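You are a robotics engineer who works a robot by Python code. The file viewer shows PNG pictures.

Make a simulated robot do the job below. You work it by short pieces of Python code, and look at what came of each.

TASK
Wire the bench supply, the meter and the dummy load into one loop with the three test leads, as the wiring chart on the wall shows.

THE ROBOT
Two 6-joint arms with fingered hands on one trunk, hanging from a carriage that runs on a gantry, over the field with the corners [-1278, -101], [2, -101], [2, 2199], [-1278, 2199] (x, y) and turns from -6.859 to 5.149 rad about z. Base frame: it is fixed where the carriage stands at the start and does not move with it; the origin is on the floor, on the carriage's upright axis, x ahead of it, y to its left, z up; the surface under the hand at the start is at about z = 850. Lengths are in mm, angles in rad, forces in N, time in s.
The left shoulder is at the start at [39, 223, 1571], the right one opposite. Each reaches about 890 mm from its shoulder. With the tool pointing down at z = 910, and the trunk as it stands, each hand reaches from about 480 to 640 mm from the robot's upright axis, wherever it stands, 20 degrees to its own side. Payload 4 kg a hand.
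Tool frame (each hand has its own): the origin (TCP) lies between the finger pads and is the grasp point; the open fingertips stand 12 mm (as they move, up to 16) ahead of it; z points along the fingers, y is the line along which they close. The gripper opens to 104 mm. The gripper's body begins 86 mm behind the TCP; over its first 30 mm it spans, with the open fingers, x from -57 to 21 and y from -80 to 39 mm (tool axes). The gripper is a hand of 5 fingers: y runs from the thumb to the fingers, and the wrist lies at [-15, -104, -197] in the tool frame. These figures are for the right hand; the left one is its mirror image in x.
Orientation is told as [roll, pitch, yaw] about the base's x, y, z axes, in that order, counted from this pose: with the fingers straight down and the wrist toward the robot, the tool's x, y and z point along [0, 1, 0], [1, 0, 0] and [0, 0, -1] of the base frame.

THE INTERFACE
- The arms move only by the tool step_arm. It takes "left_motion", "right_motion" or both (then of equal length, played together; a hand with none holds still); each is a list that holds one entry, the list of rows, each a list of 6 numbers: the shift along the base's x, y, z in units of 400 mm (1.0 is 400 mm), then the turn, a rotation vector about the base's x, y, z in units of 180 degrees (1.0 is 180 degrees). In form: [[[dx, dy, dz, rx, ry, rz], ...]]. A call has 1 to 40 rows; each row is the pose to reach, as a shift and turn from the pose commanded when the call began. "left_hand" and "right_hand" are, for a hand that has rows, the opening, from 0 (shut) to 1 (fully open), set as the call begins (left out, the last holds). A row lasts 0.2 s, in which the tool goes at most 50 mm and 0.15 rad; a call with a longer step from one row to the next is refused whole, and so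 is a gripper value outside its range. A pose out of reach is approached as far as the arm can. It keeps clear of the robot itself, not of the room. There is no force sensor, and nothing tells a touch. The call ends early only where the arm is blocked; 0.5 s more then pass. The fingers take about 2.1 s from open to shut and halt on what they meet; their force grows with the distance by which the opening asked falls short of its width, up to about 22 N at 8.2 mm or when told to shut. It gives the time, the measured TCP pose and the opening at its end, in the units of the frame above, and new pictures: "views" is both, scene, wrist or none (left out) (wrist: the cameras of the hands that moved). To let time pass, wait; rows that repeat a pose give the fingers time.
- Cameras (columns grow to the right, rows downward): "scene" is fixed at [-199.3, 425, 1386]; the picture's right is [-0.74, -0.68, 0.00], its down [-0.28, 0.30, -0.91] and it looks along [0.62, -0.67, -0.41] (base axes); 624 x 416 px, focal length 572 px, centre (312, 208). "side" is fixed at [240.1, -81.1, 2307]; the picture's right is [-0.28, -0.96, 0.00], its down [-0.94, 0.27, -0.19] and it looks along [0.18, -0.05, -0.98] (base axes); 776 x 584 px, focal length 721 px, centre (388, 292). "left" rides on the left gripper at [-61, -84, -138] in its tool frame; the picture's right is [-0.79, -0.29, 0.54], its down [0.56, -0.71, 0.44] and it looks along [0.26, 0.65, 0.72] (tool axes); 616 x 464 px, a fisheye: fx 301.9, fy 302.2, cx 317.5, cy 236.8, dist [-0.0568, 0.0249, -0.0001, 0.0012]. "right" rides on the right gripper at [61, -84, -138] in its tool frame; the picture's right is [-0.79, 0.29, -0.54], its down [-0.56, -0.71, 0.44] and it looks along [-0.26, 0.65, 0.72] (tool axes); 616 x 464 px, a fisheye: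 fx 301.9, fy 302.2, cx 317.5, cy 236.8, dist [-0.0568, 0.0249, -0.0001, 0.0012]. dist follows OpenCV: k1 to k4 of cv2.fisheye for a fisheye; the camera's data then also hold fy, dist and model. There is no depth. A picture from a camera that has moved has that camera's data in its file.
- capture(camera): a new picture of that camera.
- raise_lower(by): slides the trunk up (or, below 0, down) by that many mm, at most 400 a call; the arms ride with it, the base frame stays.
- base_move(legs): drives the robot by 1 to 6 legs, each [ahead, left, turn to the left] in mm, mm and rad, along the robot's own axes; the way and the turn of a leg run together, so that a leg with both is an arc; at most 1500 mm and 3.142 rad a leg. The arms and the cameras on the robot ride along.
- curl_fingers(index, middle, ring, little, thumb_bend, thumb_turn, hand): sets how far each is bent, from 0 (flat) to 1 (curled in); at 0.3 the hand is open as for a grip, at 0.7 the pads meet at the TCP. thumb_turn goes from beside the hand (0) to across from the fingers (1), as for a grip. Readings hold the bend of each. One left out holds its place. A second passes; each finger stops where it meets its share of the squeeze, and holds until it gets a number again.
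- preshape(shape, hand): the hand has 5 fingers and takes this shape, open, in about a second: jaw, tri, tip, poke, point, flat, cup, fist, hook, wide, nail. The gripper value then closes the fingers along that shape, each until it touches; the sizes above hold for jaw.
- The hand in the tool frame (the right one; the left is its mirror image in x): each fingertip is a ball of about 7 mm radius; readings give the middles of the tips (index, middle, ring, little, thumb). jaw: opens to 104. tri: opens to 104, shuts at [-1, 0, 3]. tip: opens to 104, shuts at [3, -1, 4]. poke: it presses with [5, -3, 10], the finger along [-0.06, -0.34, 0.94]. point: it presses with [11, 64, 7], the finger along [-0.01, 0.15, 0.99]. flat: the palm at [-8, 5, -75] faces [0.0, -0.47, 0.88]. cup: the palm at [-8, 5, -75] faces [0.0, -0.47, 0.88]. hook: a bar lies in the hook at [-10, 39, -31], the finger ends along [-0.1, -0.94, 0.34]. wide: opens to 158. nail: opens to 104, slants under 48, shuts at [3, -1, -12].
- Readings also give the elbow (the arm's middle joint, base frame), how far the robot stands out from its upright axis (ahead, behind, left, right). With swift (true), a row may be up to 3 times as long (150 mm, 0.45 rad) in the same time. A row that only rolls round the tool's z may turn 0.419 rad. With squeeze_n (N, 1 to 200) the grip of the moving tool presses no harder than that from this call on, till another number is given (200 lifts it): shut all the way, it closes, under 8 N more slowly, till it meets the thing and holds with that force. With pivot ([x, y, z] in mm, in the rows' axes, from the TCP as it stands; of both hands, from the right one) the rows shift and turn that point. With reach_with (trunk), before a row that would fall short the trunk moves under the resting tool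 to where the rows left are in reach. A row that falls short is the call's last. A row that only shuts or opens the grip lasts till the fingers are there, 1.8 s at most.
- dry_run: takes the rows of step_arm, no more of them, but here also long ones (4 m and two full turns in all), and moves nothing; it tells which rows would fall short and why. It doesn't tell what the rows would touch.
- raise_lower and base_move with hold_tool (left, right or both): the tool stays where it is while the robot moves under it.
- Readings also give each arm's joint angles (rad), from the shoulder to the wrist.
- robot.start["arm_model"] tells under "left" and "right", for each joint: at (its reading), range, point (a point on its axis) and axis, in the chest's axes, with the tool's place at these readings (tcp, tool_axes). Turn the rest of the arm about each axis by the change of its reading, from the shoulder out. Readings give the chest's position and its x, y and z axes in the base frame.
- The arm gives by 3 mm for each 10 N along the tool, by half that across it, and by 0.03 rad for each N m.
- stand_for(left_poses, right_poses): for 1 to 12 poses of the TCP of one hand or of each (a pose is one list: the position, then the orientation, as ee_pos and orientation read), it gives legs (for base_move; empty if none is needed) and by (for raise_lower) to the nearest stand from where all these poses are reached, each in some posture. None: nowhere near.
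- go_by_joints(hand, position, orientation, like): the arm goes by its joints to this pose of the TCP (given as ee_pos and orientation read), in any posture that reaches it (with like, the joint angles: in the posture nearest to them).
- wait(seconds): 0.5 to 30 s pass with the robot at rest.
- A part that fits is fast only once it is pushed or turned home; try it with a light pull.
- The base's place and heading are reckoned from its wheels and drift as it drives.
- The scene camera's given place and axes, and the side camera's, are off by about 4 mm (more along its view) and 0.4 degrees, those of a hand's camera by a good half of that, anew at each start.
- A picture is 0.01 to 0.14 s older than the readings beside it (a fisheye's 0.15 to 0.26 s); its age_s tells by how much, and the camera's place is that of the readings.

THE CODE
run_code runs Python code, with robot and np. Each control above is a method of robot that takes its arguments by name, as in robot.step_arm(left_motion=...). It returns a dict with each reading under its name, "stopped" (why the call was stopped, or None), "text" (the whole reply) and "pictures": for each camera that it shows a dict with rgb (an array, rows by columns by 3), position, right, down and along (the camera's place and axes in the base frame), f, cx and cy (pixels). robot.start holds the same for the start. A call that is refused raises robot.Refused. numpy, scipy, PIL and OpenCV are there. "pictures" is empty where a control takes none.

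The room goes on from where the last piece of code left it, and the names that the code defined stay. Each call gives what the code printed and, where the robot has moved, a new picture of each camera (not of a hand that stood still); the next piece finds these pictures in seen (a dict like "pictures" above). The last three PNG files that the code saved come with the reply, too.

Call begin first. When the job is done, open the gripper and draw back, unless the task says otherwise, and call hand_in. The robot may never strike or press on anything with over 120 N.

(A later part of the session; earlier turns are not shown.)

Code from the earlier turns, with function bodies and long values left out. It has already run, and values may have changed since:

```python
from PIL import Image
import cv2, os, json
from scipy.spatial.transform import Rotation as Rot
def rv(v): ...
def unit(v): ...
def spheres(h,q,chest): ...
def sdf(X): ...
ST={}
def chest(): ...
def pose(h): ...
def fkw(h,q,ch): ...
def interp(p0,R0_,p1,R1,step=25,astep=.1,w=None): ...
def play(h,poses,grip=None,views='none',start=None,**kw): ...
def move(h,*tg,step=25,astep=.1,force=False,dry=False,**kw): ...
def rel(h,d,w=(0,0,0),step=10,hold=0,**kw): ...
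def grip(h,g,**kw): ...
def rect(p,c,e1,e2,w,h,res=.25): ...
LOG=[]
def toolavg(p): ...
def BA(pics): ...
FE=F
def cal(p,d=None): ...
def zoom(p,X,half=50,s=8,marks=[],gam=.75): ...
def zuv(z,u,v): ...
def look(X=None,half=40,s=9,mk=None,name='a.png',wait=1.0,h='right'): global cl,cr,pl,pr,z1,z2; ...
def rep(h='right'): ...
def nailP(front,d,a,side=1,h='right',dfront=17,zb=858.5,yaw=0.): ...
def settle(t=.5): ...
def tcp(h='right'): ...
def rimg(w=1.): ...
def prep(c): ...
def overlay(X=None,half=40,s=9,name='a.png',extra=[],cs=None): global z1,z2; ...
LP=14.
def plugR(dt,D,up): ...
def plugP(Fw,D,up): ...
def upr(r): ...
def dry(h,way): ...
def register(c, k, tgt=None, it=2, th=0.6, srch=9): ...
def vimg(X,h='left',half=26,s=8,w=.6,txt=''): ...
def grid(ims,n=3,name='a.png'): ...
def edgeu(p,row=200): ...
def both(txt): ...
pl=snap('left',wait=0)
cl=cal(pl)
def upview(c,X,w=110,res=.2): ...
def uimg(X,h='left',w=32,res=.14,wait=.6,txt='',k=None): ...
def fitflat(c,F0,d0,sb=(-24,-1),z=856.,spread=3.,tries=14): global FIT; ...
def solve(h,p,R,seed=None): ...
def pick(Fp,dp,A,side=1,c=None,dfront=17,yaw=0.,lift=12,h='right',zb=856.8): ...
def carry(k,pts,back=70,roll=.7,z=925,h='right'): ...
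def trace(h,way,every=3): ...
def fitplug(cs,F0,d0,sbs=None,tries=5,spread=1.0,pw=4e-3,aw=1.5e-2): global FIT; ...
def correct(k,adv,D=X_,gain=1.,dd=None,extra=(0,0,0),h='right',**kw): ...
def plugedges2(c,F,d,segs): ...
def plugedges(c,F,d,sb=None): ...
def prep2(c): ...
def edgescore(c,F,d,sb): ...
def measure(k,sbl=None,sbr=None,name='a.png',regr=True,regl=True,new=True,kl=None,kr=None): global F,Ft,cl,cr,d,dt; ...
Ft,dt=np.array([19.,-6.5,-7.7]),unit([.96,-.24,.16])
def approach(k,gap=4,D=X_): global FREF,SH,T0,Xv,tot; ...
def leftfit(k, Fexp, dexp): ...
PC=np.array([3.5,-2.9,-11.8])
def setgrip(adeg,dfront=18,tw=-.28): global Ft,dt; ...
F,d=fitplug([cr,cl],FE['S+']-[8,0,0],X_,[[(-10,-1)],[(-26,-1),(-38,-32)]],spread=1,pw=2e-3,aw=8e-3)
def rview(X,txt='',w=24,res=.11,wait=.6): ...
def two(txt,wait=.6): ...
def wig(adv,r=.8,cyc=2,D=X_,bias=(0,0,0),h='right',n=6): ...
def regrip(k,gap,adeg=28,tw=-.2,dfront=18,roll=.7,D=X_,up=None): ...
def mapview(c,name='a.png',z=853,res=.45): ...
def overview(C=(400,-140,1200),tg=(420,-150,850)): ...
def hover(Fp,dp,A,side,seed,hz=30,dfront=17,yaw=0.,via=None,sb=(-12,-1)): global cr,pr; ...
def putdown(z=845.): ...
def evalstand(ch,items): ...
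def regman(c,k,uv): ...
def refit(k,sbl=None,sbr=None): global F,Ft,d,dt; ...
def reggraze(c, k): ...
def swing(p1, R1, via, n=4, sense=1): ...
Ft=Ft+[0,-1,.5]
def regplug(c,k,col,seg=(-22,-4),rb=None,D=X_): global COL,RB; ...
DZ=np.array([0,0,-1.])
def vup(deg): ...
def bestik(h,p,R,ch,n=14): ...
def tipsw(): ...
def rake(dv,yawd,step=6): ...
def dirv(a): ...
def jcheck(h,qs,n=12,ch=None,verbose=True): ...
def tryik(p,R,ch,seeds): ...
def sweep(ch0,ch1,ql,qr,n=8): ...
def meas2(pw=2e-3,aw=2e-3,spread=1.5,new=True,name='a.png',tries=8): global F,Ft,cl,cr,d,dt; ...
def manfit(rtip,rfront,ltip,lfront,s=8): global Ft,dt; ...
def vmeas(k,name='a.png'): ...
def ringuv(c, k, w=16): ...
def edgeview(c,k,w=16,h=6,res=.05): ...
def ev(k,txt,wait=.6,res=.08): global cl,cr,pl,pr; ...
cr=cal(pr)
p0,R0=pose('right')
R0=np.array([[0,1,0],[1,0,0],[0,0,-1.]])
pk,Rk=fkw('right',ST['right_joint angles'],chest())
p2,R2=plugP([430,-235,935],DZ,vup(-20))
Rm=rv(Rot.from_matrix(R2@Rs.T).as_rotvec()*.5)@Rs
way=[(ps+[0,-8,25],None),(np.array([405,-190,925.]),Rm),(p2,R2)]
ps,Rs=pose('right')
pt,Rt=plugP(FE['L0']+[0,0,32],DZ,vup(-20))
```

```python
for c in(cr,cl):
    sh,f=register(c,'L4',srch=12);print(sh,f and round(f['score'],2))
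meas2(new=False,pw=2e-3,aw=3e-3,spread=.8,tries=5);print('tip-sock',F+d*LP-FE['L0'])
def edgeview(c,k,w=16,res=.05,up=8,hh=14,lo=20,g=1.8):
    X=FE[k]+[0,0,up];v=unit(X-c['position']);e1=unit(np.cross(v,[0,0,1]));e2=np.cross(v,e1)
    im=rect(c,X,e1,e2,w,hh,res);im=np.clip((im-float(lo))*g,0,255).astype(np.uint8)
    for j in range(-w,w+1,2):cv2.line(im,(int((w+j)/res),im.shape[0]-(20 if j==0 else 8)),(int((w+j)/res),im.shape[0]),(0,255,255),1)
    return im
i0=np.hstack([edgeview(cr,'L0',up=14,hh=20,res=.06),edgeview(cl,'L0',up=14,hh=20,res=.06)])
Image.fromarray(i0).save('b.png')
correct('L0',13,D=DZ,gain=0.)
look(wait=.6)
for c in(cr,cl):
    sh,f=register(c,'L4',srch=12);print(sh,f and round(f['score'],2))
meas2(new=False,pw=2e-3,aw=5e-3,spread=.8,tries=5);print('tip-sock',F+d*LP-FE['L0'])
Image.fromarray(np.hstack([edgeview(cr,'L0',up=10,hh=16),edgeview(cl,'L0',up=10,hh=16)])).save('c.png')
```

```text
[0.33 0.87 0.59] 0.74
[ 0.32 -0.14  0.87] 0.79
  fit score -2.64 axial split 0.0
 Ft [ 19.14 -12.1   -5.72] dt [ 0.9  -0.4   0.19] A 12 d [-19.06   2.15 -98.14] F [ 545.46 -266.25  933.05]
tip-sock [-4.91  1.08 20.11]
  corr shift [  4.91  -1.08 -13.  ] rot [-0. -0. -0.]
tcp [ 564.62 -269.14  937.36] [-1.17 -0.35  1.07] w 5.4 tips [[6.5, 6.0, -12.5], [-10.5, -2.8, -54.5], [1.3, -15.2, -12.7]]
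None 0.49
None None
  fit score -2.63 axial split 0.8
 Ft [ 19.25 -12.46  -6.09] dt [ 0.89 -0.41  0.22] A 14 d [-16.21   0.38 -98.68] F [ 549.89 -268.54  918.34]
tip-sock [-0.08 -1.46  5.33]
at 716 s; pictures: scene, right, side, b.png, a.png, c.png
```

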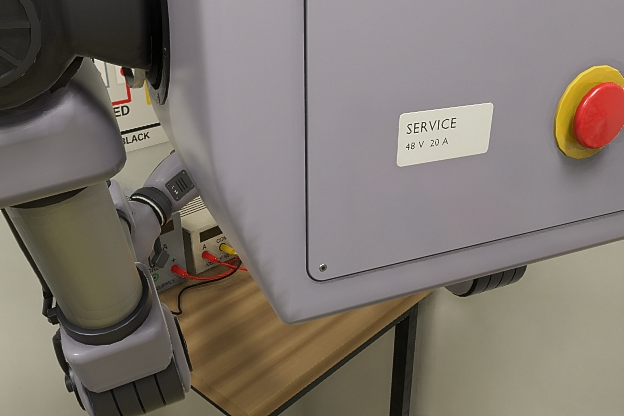

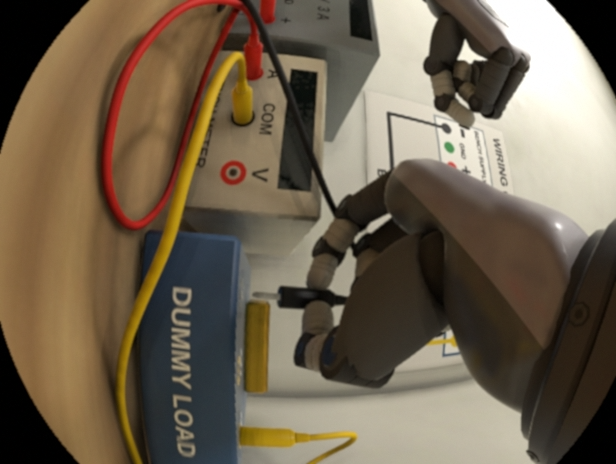

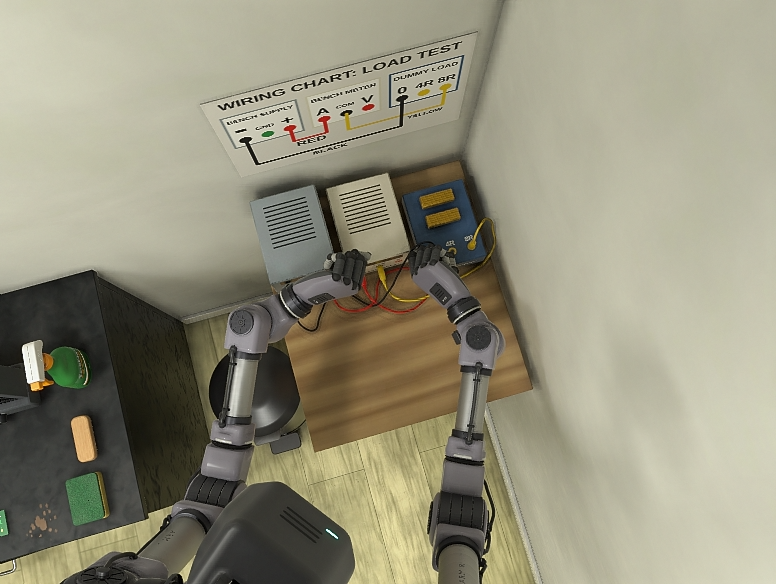

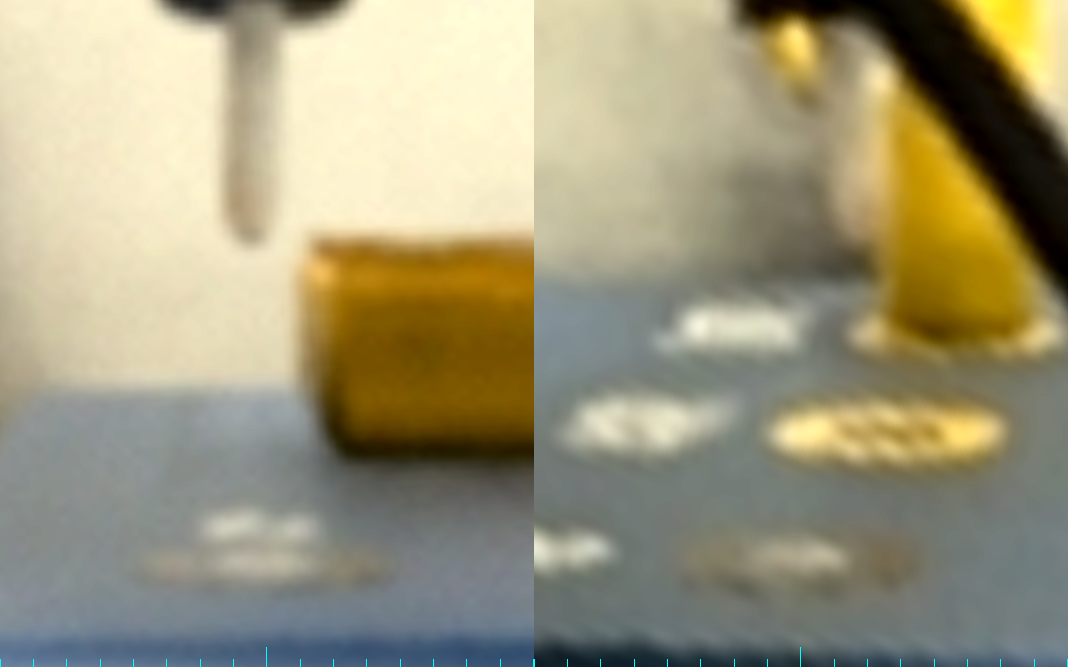

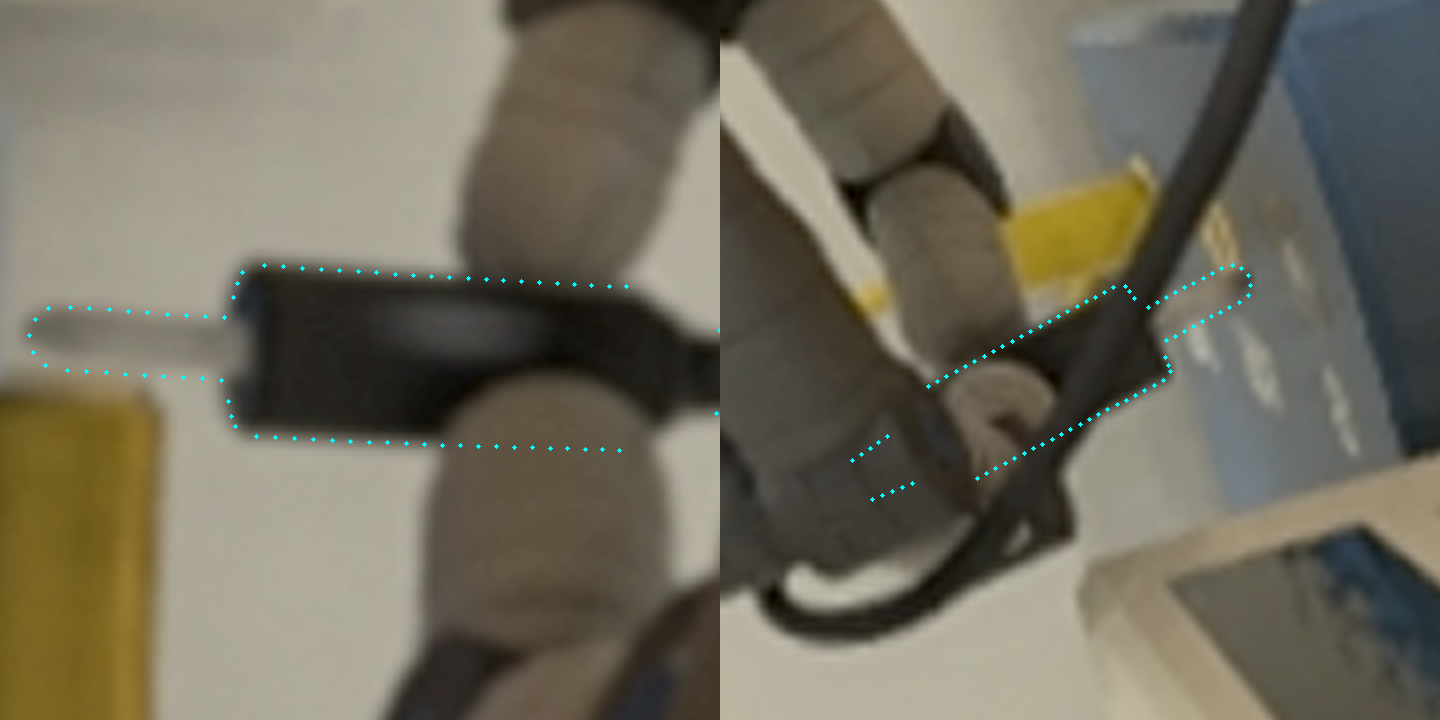

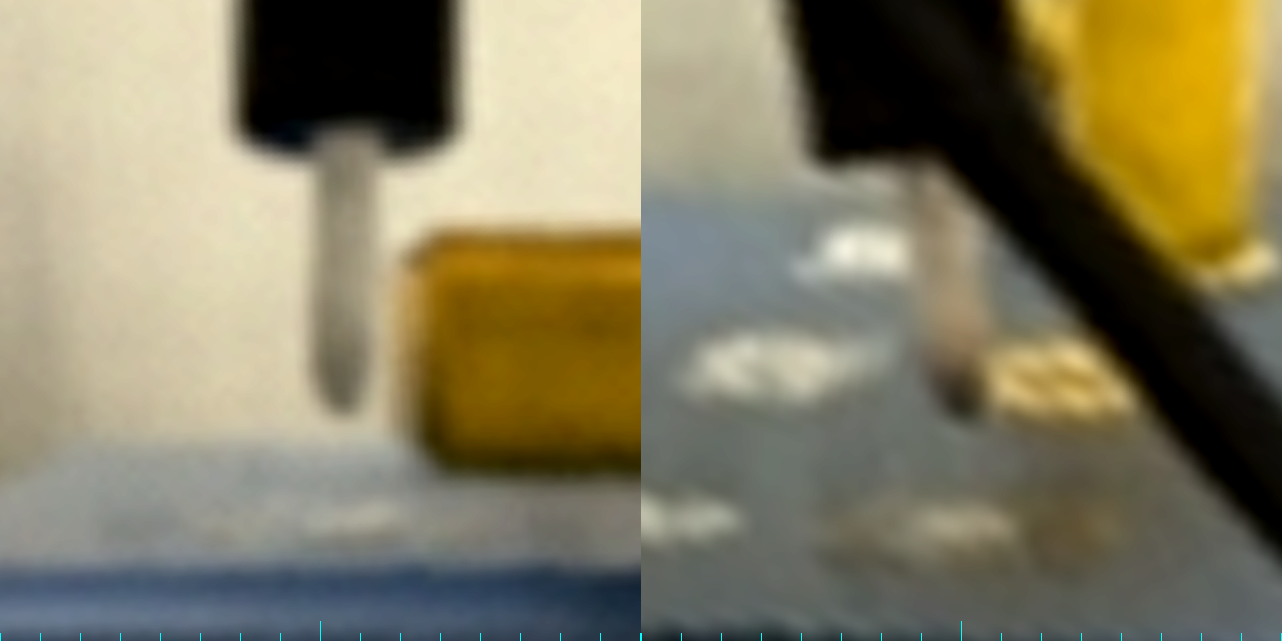

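```python
prs=[p for p in LOG if p['hand']=='right'][-2:]
c1=cal(prs[0]);register(c1,'L4',srch=12);b1=regplug(c1,'L8','yellow',seg=(-24,-4),rb=5.6,D=DZ)
c2=cal(prs[1]);b2_=regplug(c2,'L8','yellow',seg=(-24,-4),rb=5.6,D=DZ)
print(b1,b2_,b2_-b1)
cr['position']=cal(prs[1])['position']+(b2_-b1)*np.array([0,1,0])*1.0+[0,0,.6]
SH=np.array([.32,-.14,.87]);cl['position']=cal(pl)['position']+SH
meas2(new=False,pw=2e-3,aw=5e-3,spread=.5,tries=4);print('tip-sock',F+d*LP-FE['L0'])
Image.fromarray(np.hstack([edgeview(cr,'L0',up=6,hh=12,lo=60,g=2.5),edgeview(cl,'L0',up=6,hh=12,lo=40,g=2.5)])).save('c.png')
```

```text
plug ref shift [0.14 0.27 0.  ] 1.03
  plug ref shift [0.57 1.06 0.  ] 1.02
[0.14 0.27 0.  ] [0.57 1.06 0.  ] [0.43 0.79 0.  ]
  fit score -2.63 axial split 0.3
 Ft [ 19.22 -12.42  -6.  ] dt [ 0.89 -0.41  0.22] A 14 d [-16.24   0.29 -98.67] F [ 550.03 -267.75  919.16]
tip-sock [ 0.06 -0.68  6.15]
at 716 s; pictures: a.png, c.png
```

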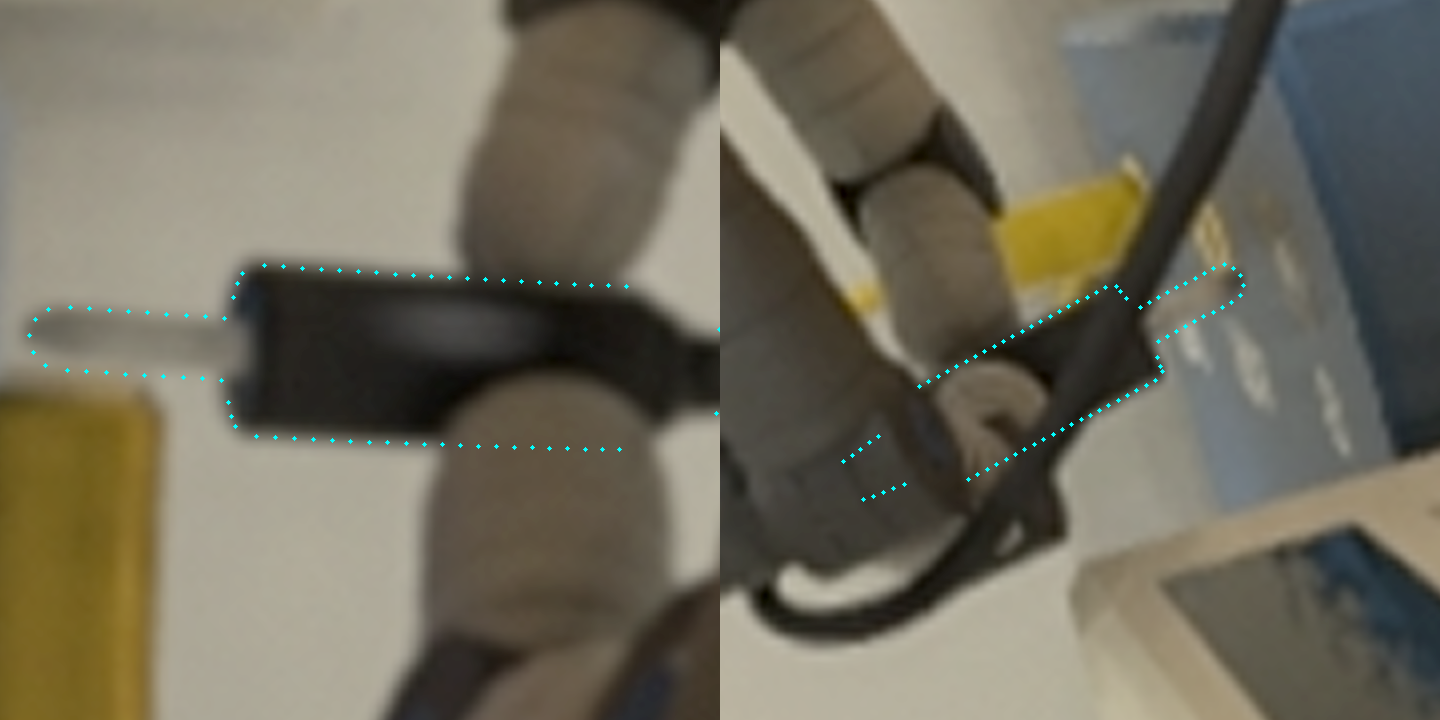

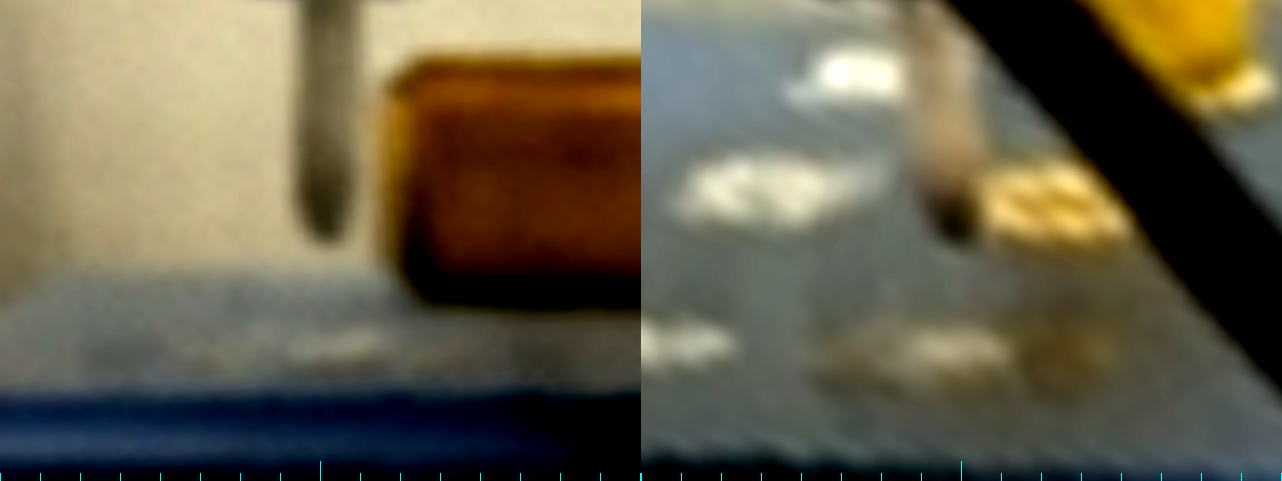

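```python
rel('right',[-.3,.2,-5],step=2);ims=[ev('L0','-1')]
rel('right',[-.3,0,-3.0],step=1.2);ims.append(ev('L0','+2'))
Image.fromarray(np.hstack(ims)).save('a.png')
```

```text
[562.8, -267.0, 933.5] [-1.168, -0.349, 1.073] w 5.4 [[6.5, 6.0, -12.5], [-10.5, -2.8, -54.5], [1.3, -15.2, -12.7]]
[562.7, -267.2, 930.1] [-1.167, -0.348, 1.074] w 5.4 [[6.5, 6.0, -12.5], [-10.5, -2.8, -54.5], [-0.2, -14.5, -13.4]]
at 719 s; pictures: scene, right, side, a.png
```

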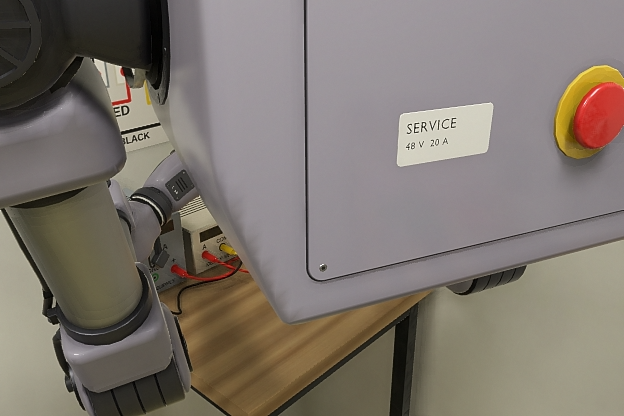

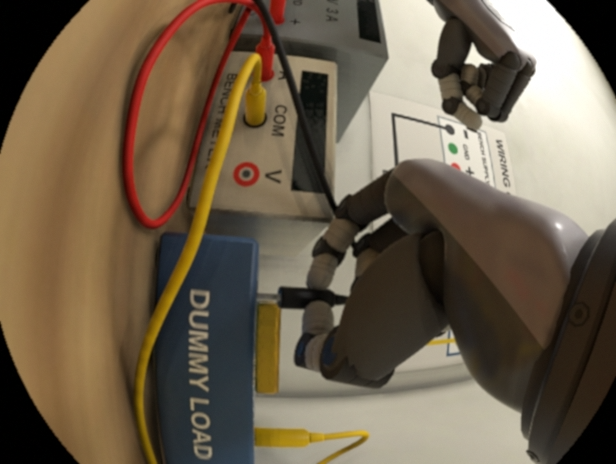

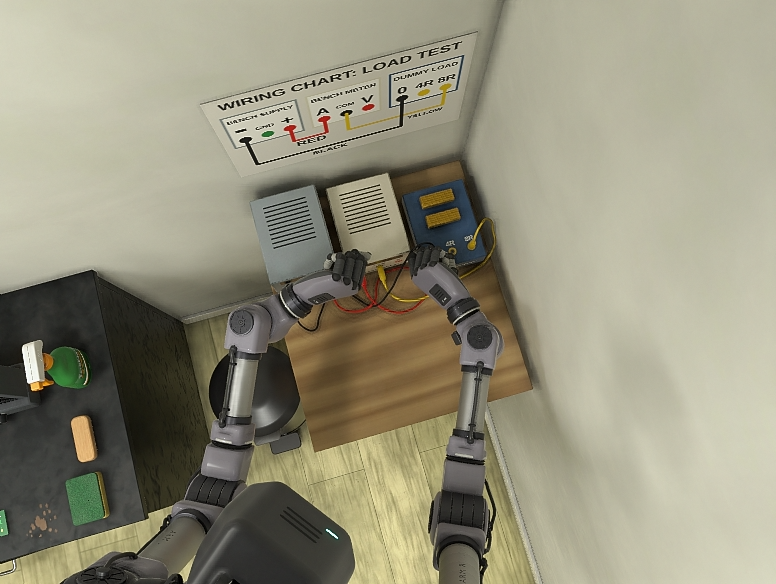

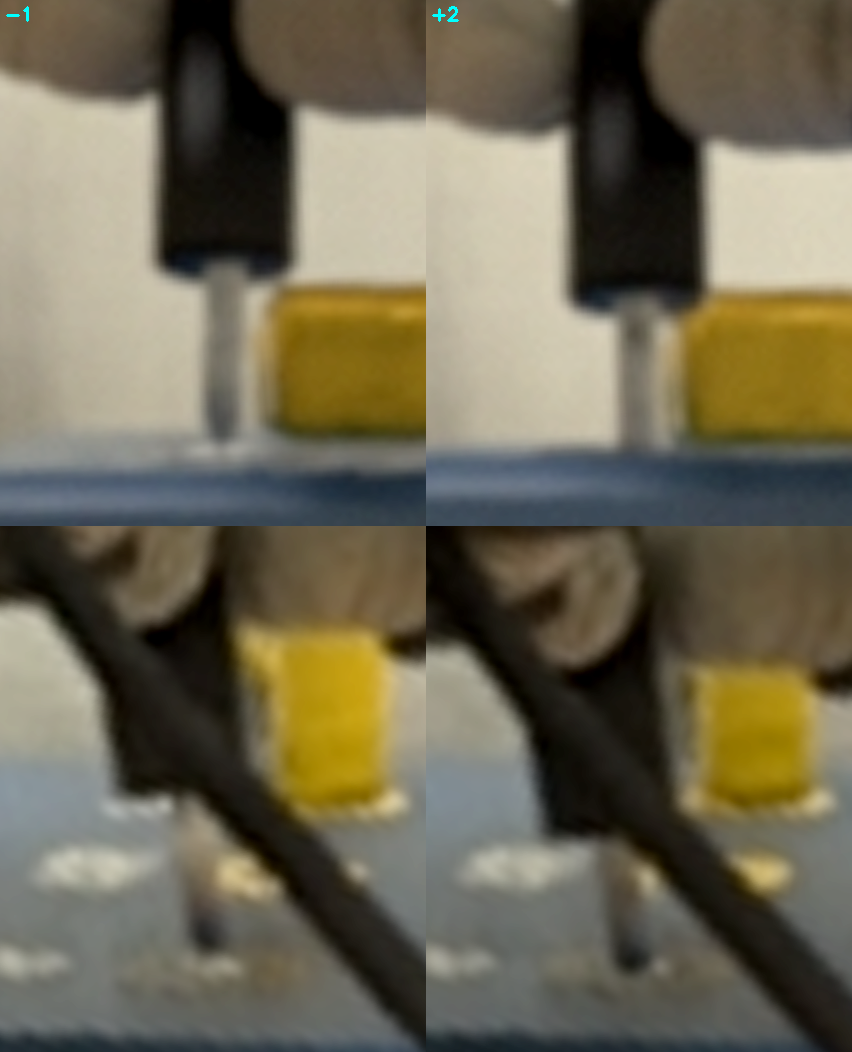

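```python
rel('right',[-2.8,0,-.9],step=1.);ims=[ev('L0','r1',wait=.5)]
rel('right',[-2.6,0,-.7],step=1.);ims.append(ev('L0','r2',wait=.5))
setgrip(22,20,-.38);meas2(new=False,pw=1e-3,aw=2e-3,spread=1.5,tries=8,name='b.png');print('tip-sock',F+d*LP-FE['L0'])
Image.fromarray(np.hstack(ims)).save('a.png')
```

```text
[560.8, -268.8, 928.0] [-1.168, -0.349, 1.073] w 5.4 [[6.5, 6.0, -12.5], [-10.5, -2.8, -54.5], [1.2, -14.4, -12.5]]
[557.7, -268.8, 927.9] [-1.168, -0.349, 1.073] w 5.5 [[6.5, 6.0, -12.5], [-10.5, -2.8, -54.5], [0.3, -14.1, -13.1]]
  fit score -2.52 axial split 0.1
 Ft [17.65 -9.93 -2.1 ] dt [ 0.86 -0.34  0.38] A 24 d [  1.25  -0.54 -99.99] F [ 547.85 -268.46  909.92]
tip-sock [ 0.32 -1.51 -3.28]
at 722 s; pictures: scene, right, side, b.png, a.png
```

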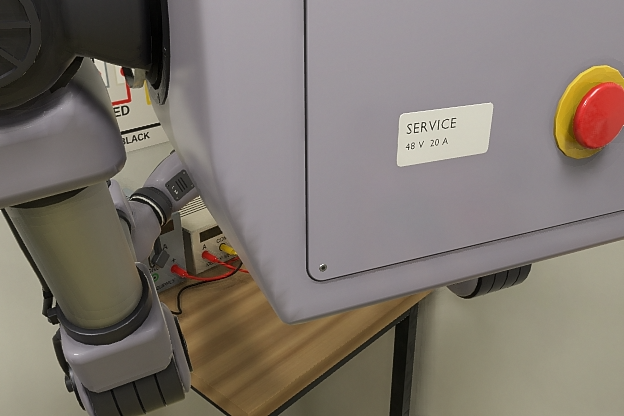

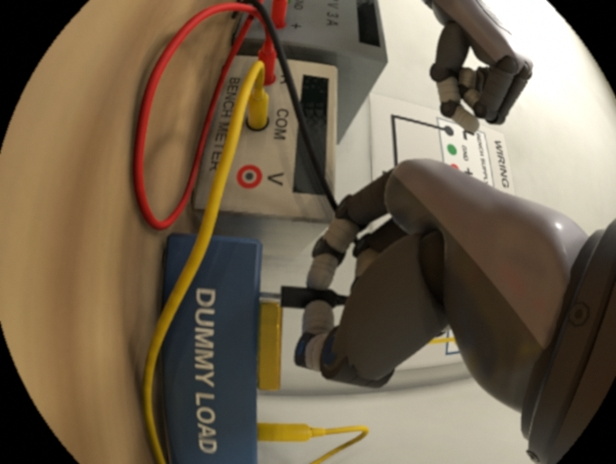

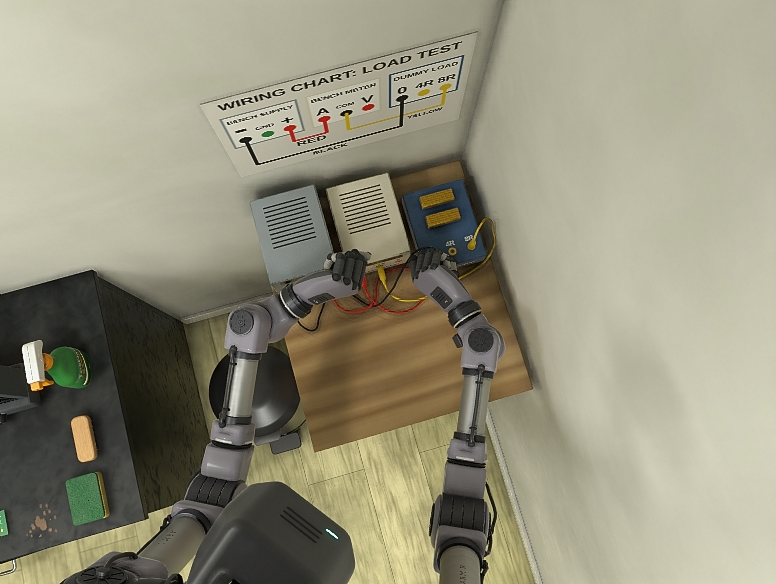

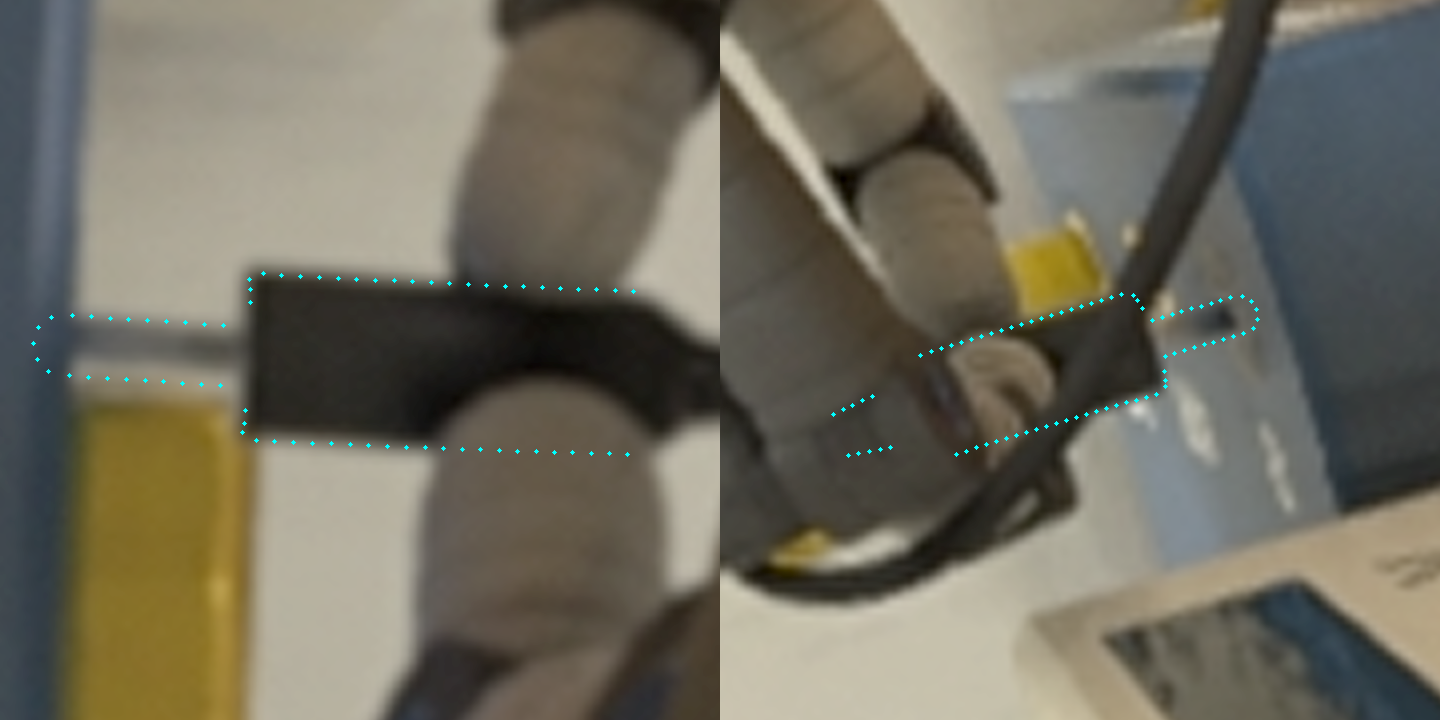

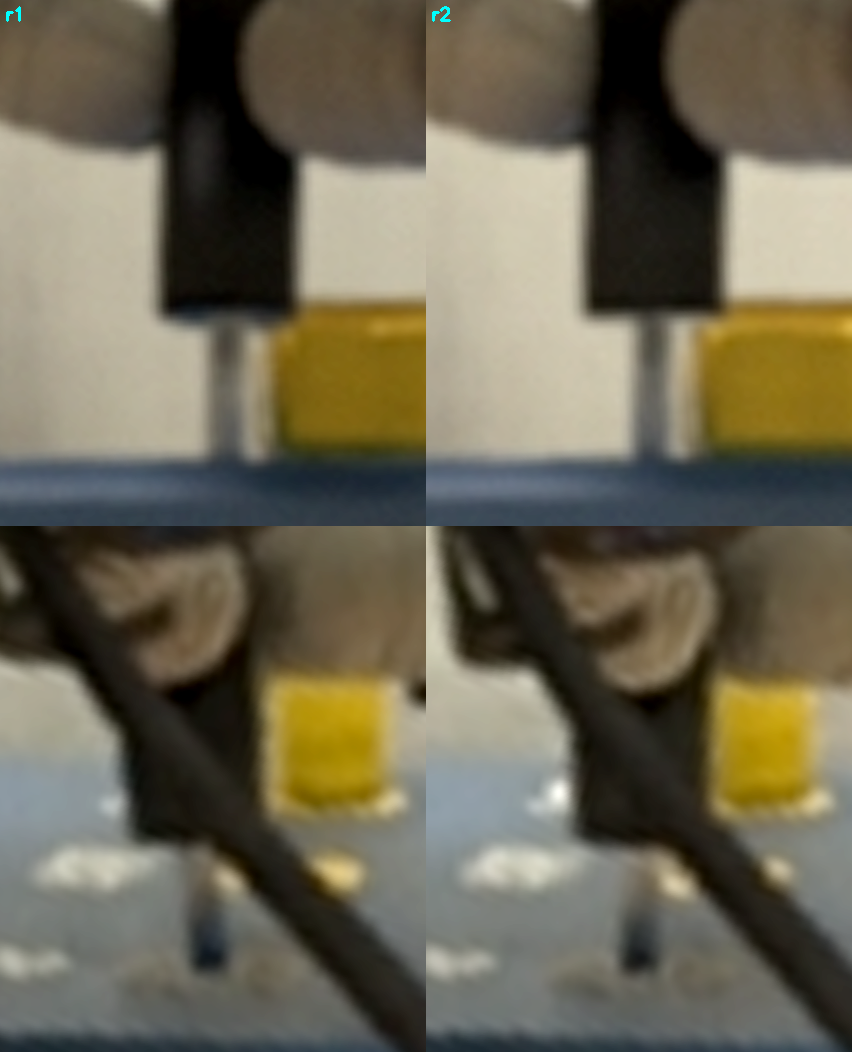

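```python
grip('right',0.0,squeeze_n=16);settle(.5)
wig(5.,r=.6,cyc=1,D=DZ,bias=(.3,.6,0));ims=[ev('L0','5',wait=.5)]
wig(4.5,r=.6,cyc=1,D=DZ,bias=(.1,.2,0));ims.append(ev('L0','9.5',wait=.5))
wig(3.5,r=.6,cyc=1,D=DZ);ims.append(ev('L0','13',wait=.5))
Image.fromarray(np.hstack(ims)).save('a.png')
```

```text
[557.9, -268.0, 923.3] [-1.168, -0.349, 1.073] w 0.6 [[6.4, 5.0, -12.6], [-9.6, -1.6, -58.9], [-2.4, -12.5, -11.9]]
[558.8, -268.1, 919.9] [-1.169, -0.348, 1.076] w 0.9 [[6.4, 5.0, -12.6], [-9.6, -1.6, -58.9], [-2.7, -11.6, -12.4]]
[559.7, -268.1, 919.0] [-1.17, -0.351, 1.076] w 1.2 [[6.4, 5.0, -12.6], [-9.6, -1.6, -58.9], [-4.2, -12.0, -12.6]]
at 730 s; pictures: scene, right, side, a.png
```

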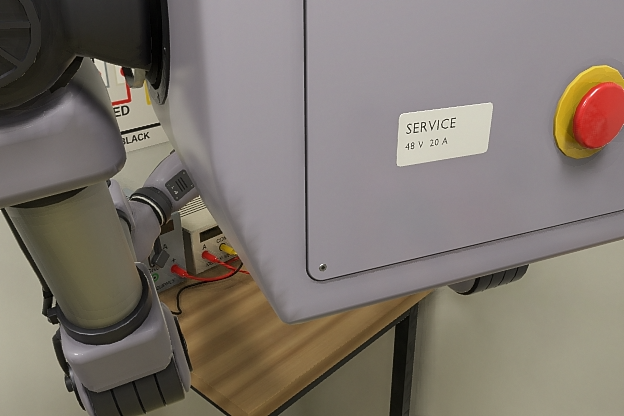

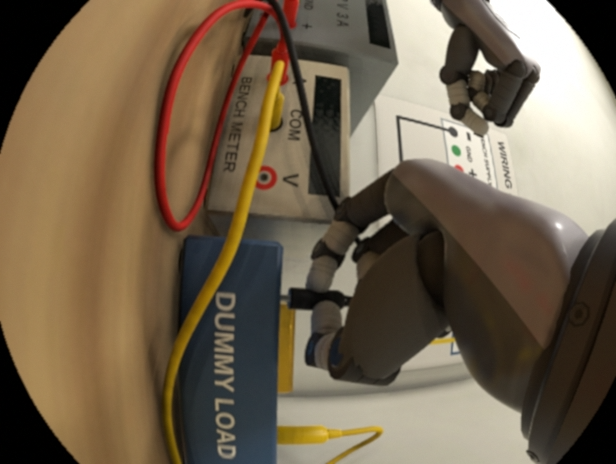

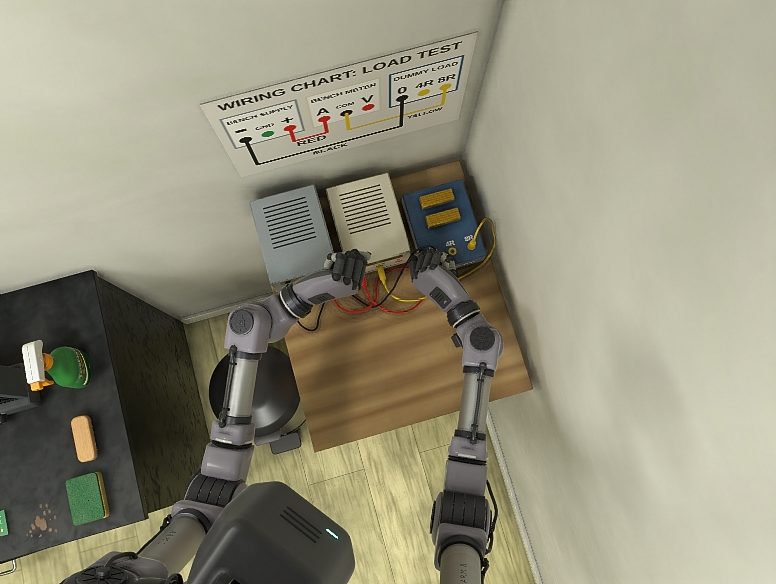

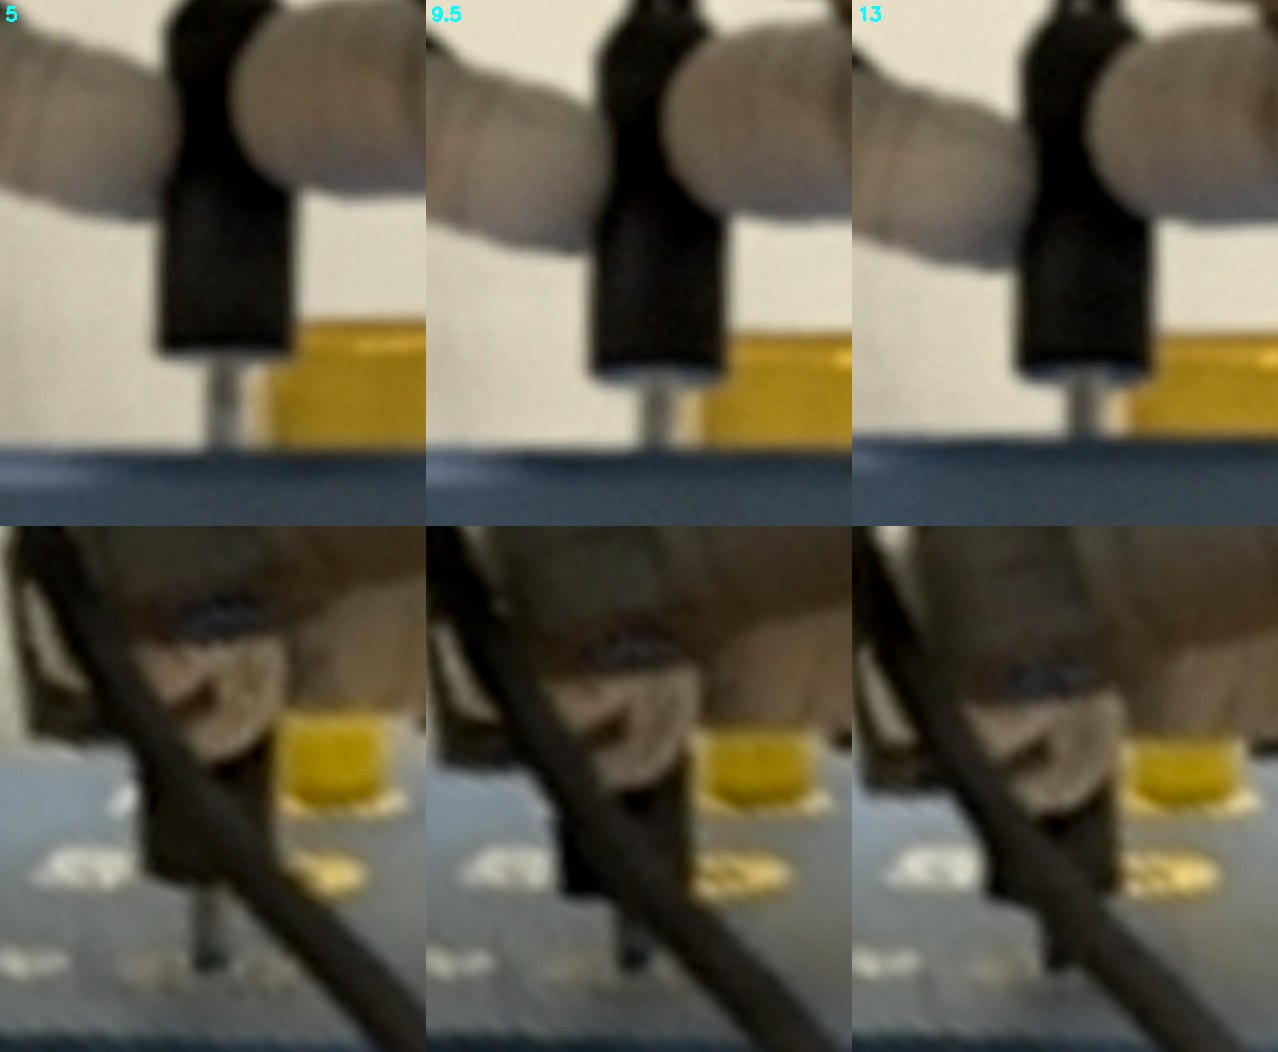

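```python
rel('right',[-.5,0,4.5],step=2);grip('right',0.2);settle(.5)
ims=[ev('L0','open',wait=0)]
setgrip(25,21,-.39);pg,Rg=plugP(FE['L0']+[0,-.6,6.0],DZ,vup(-21));t,R=tcp();print(pg-t,np.degrees(Rot.from_matrix(Rg@R.T).as_rotvec()))
q=solve('right',pg-[0,0,6],Rg);L=spheres('right',q,chest());print(q,np.round(sdf(L[:,:3])-L[:,3]))
Image.fromarray(np.hstack(ims)).save('a.png')
Image.fromarray(pl['rgb'][:260,300:]).resize((316*4,260*4),Image.BICUBIC).save('b.png')
```

```text
[559.2, -268.3, 919.6] [-1.167, -0.349, 1.074] w 21.4 [[7.2, 17.1, -11.6], [-10.3, -4.0, -47.0], [0.1, -18.8, -12.9]]
[ 0.7  -2.1   6.14] [ 3.42  0.02 -2.14]
[ 0.33  0.04  0.    1.25  1.47 -0.64 -2.45] [247. 224. 201. 178. 183. 137. 149. 124.  95.  66.  59.  50.  56.  65.  61.  15.  41.]
at 732 s; pictures: scene, right, side, a.png, b.png
```

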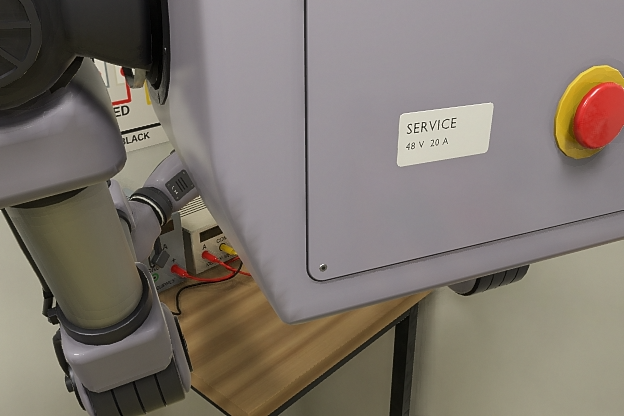

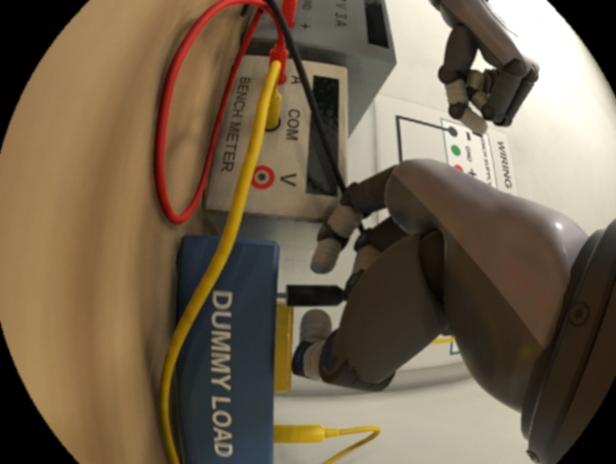

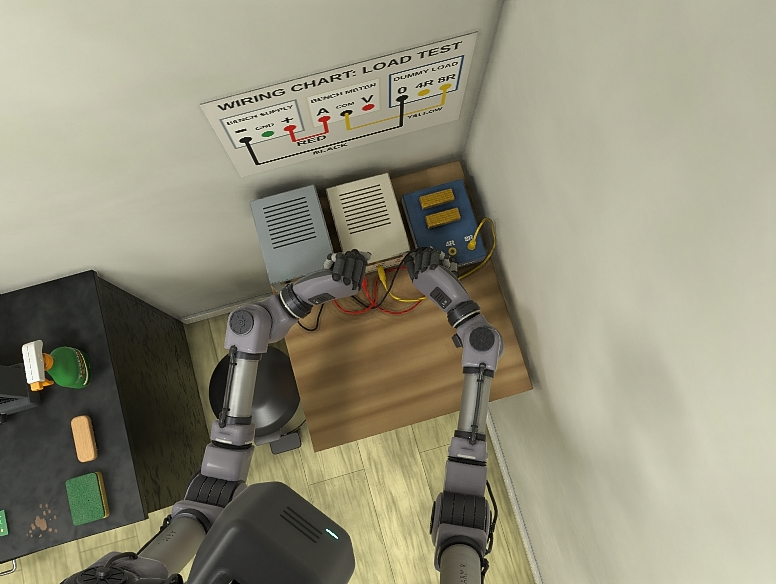

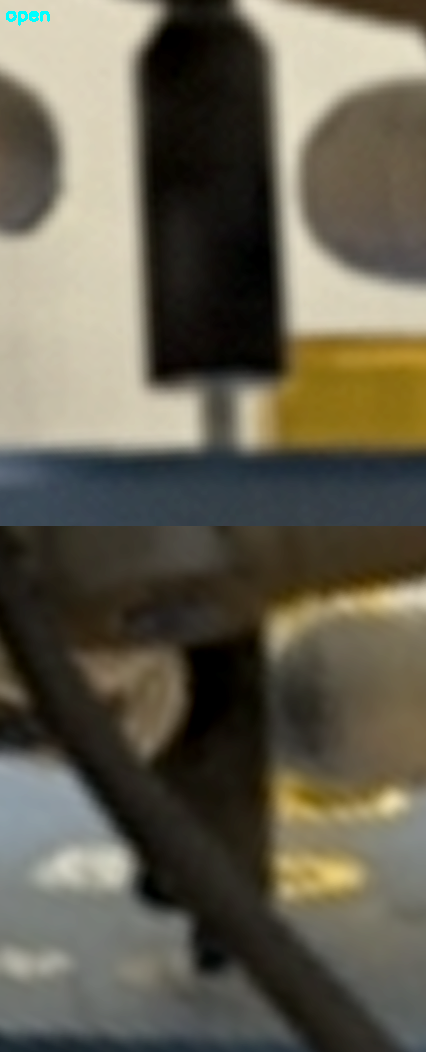

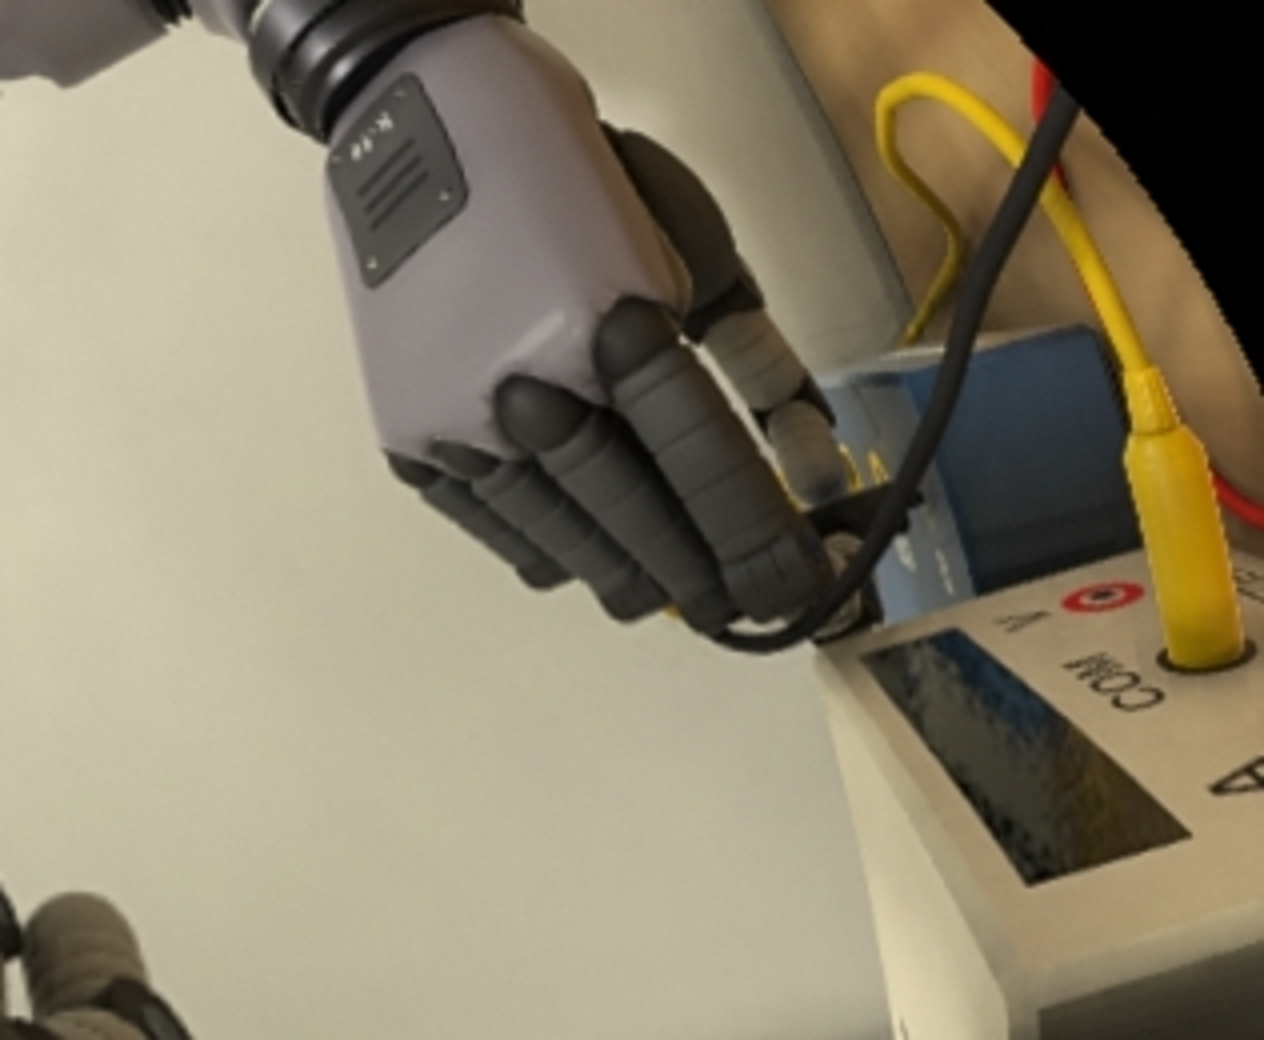

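```python
setgrip(25,21,-.41);pg,Rg=plugP(FE['L0']+[.6,-1.3,6.0],DZ,vup(-21))
play('right',interp(t,R,pg,Rg,3,.04),start=(t,R));ims=[ev('L0','placed')]
grip('right',0.0,squeeze_n=16);ims.append(ev('L0','closed',wait=.6))
Image.fromarray(np.hstack(ims)).save('a.png')
```

```text
[561.7, -271.0, 925.8] [-1.139, -0.418, 1.02] w 21.3 [[7.2, 17.1, -11.6], [-9.3, -2.5, -47.0], [0.1, -18.8, -12.9]]
[561.8, -270.5, 925.6] [-1.138, -0.42, 1.02] w 4.9 [[7.2, 7.5, -12.5], [-9.8, -3.0, -58.4], [0.0, -11.9, -13.4]]
at 736 s; pictures: scene, right, side, a.png
```

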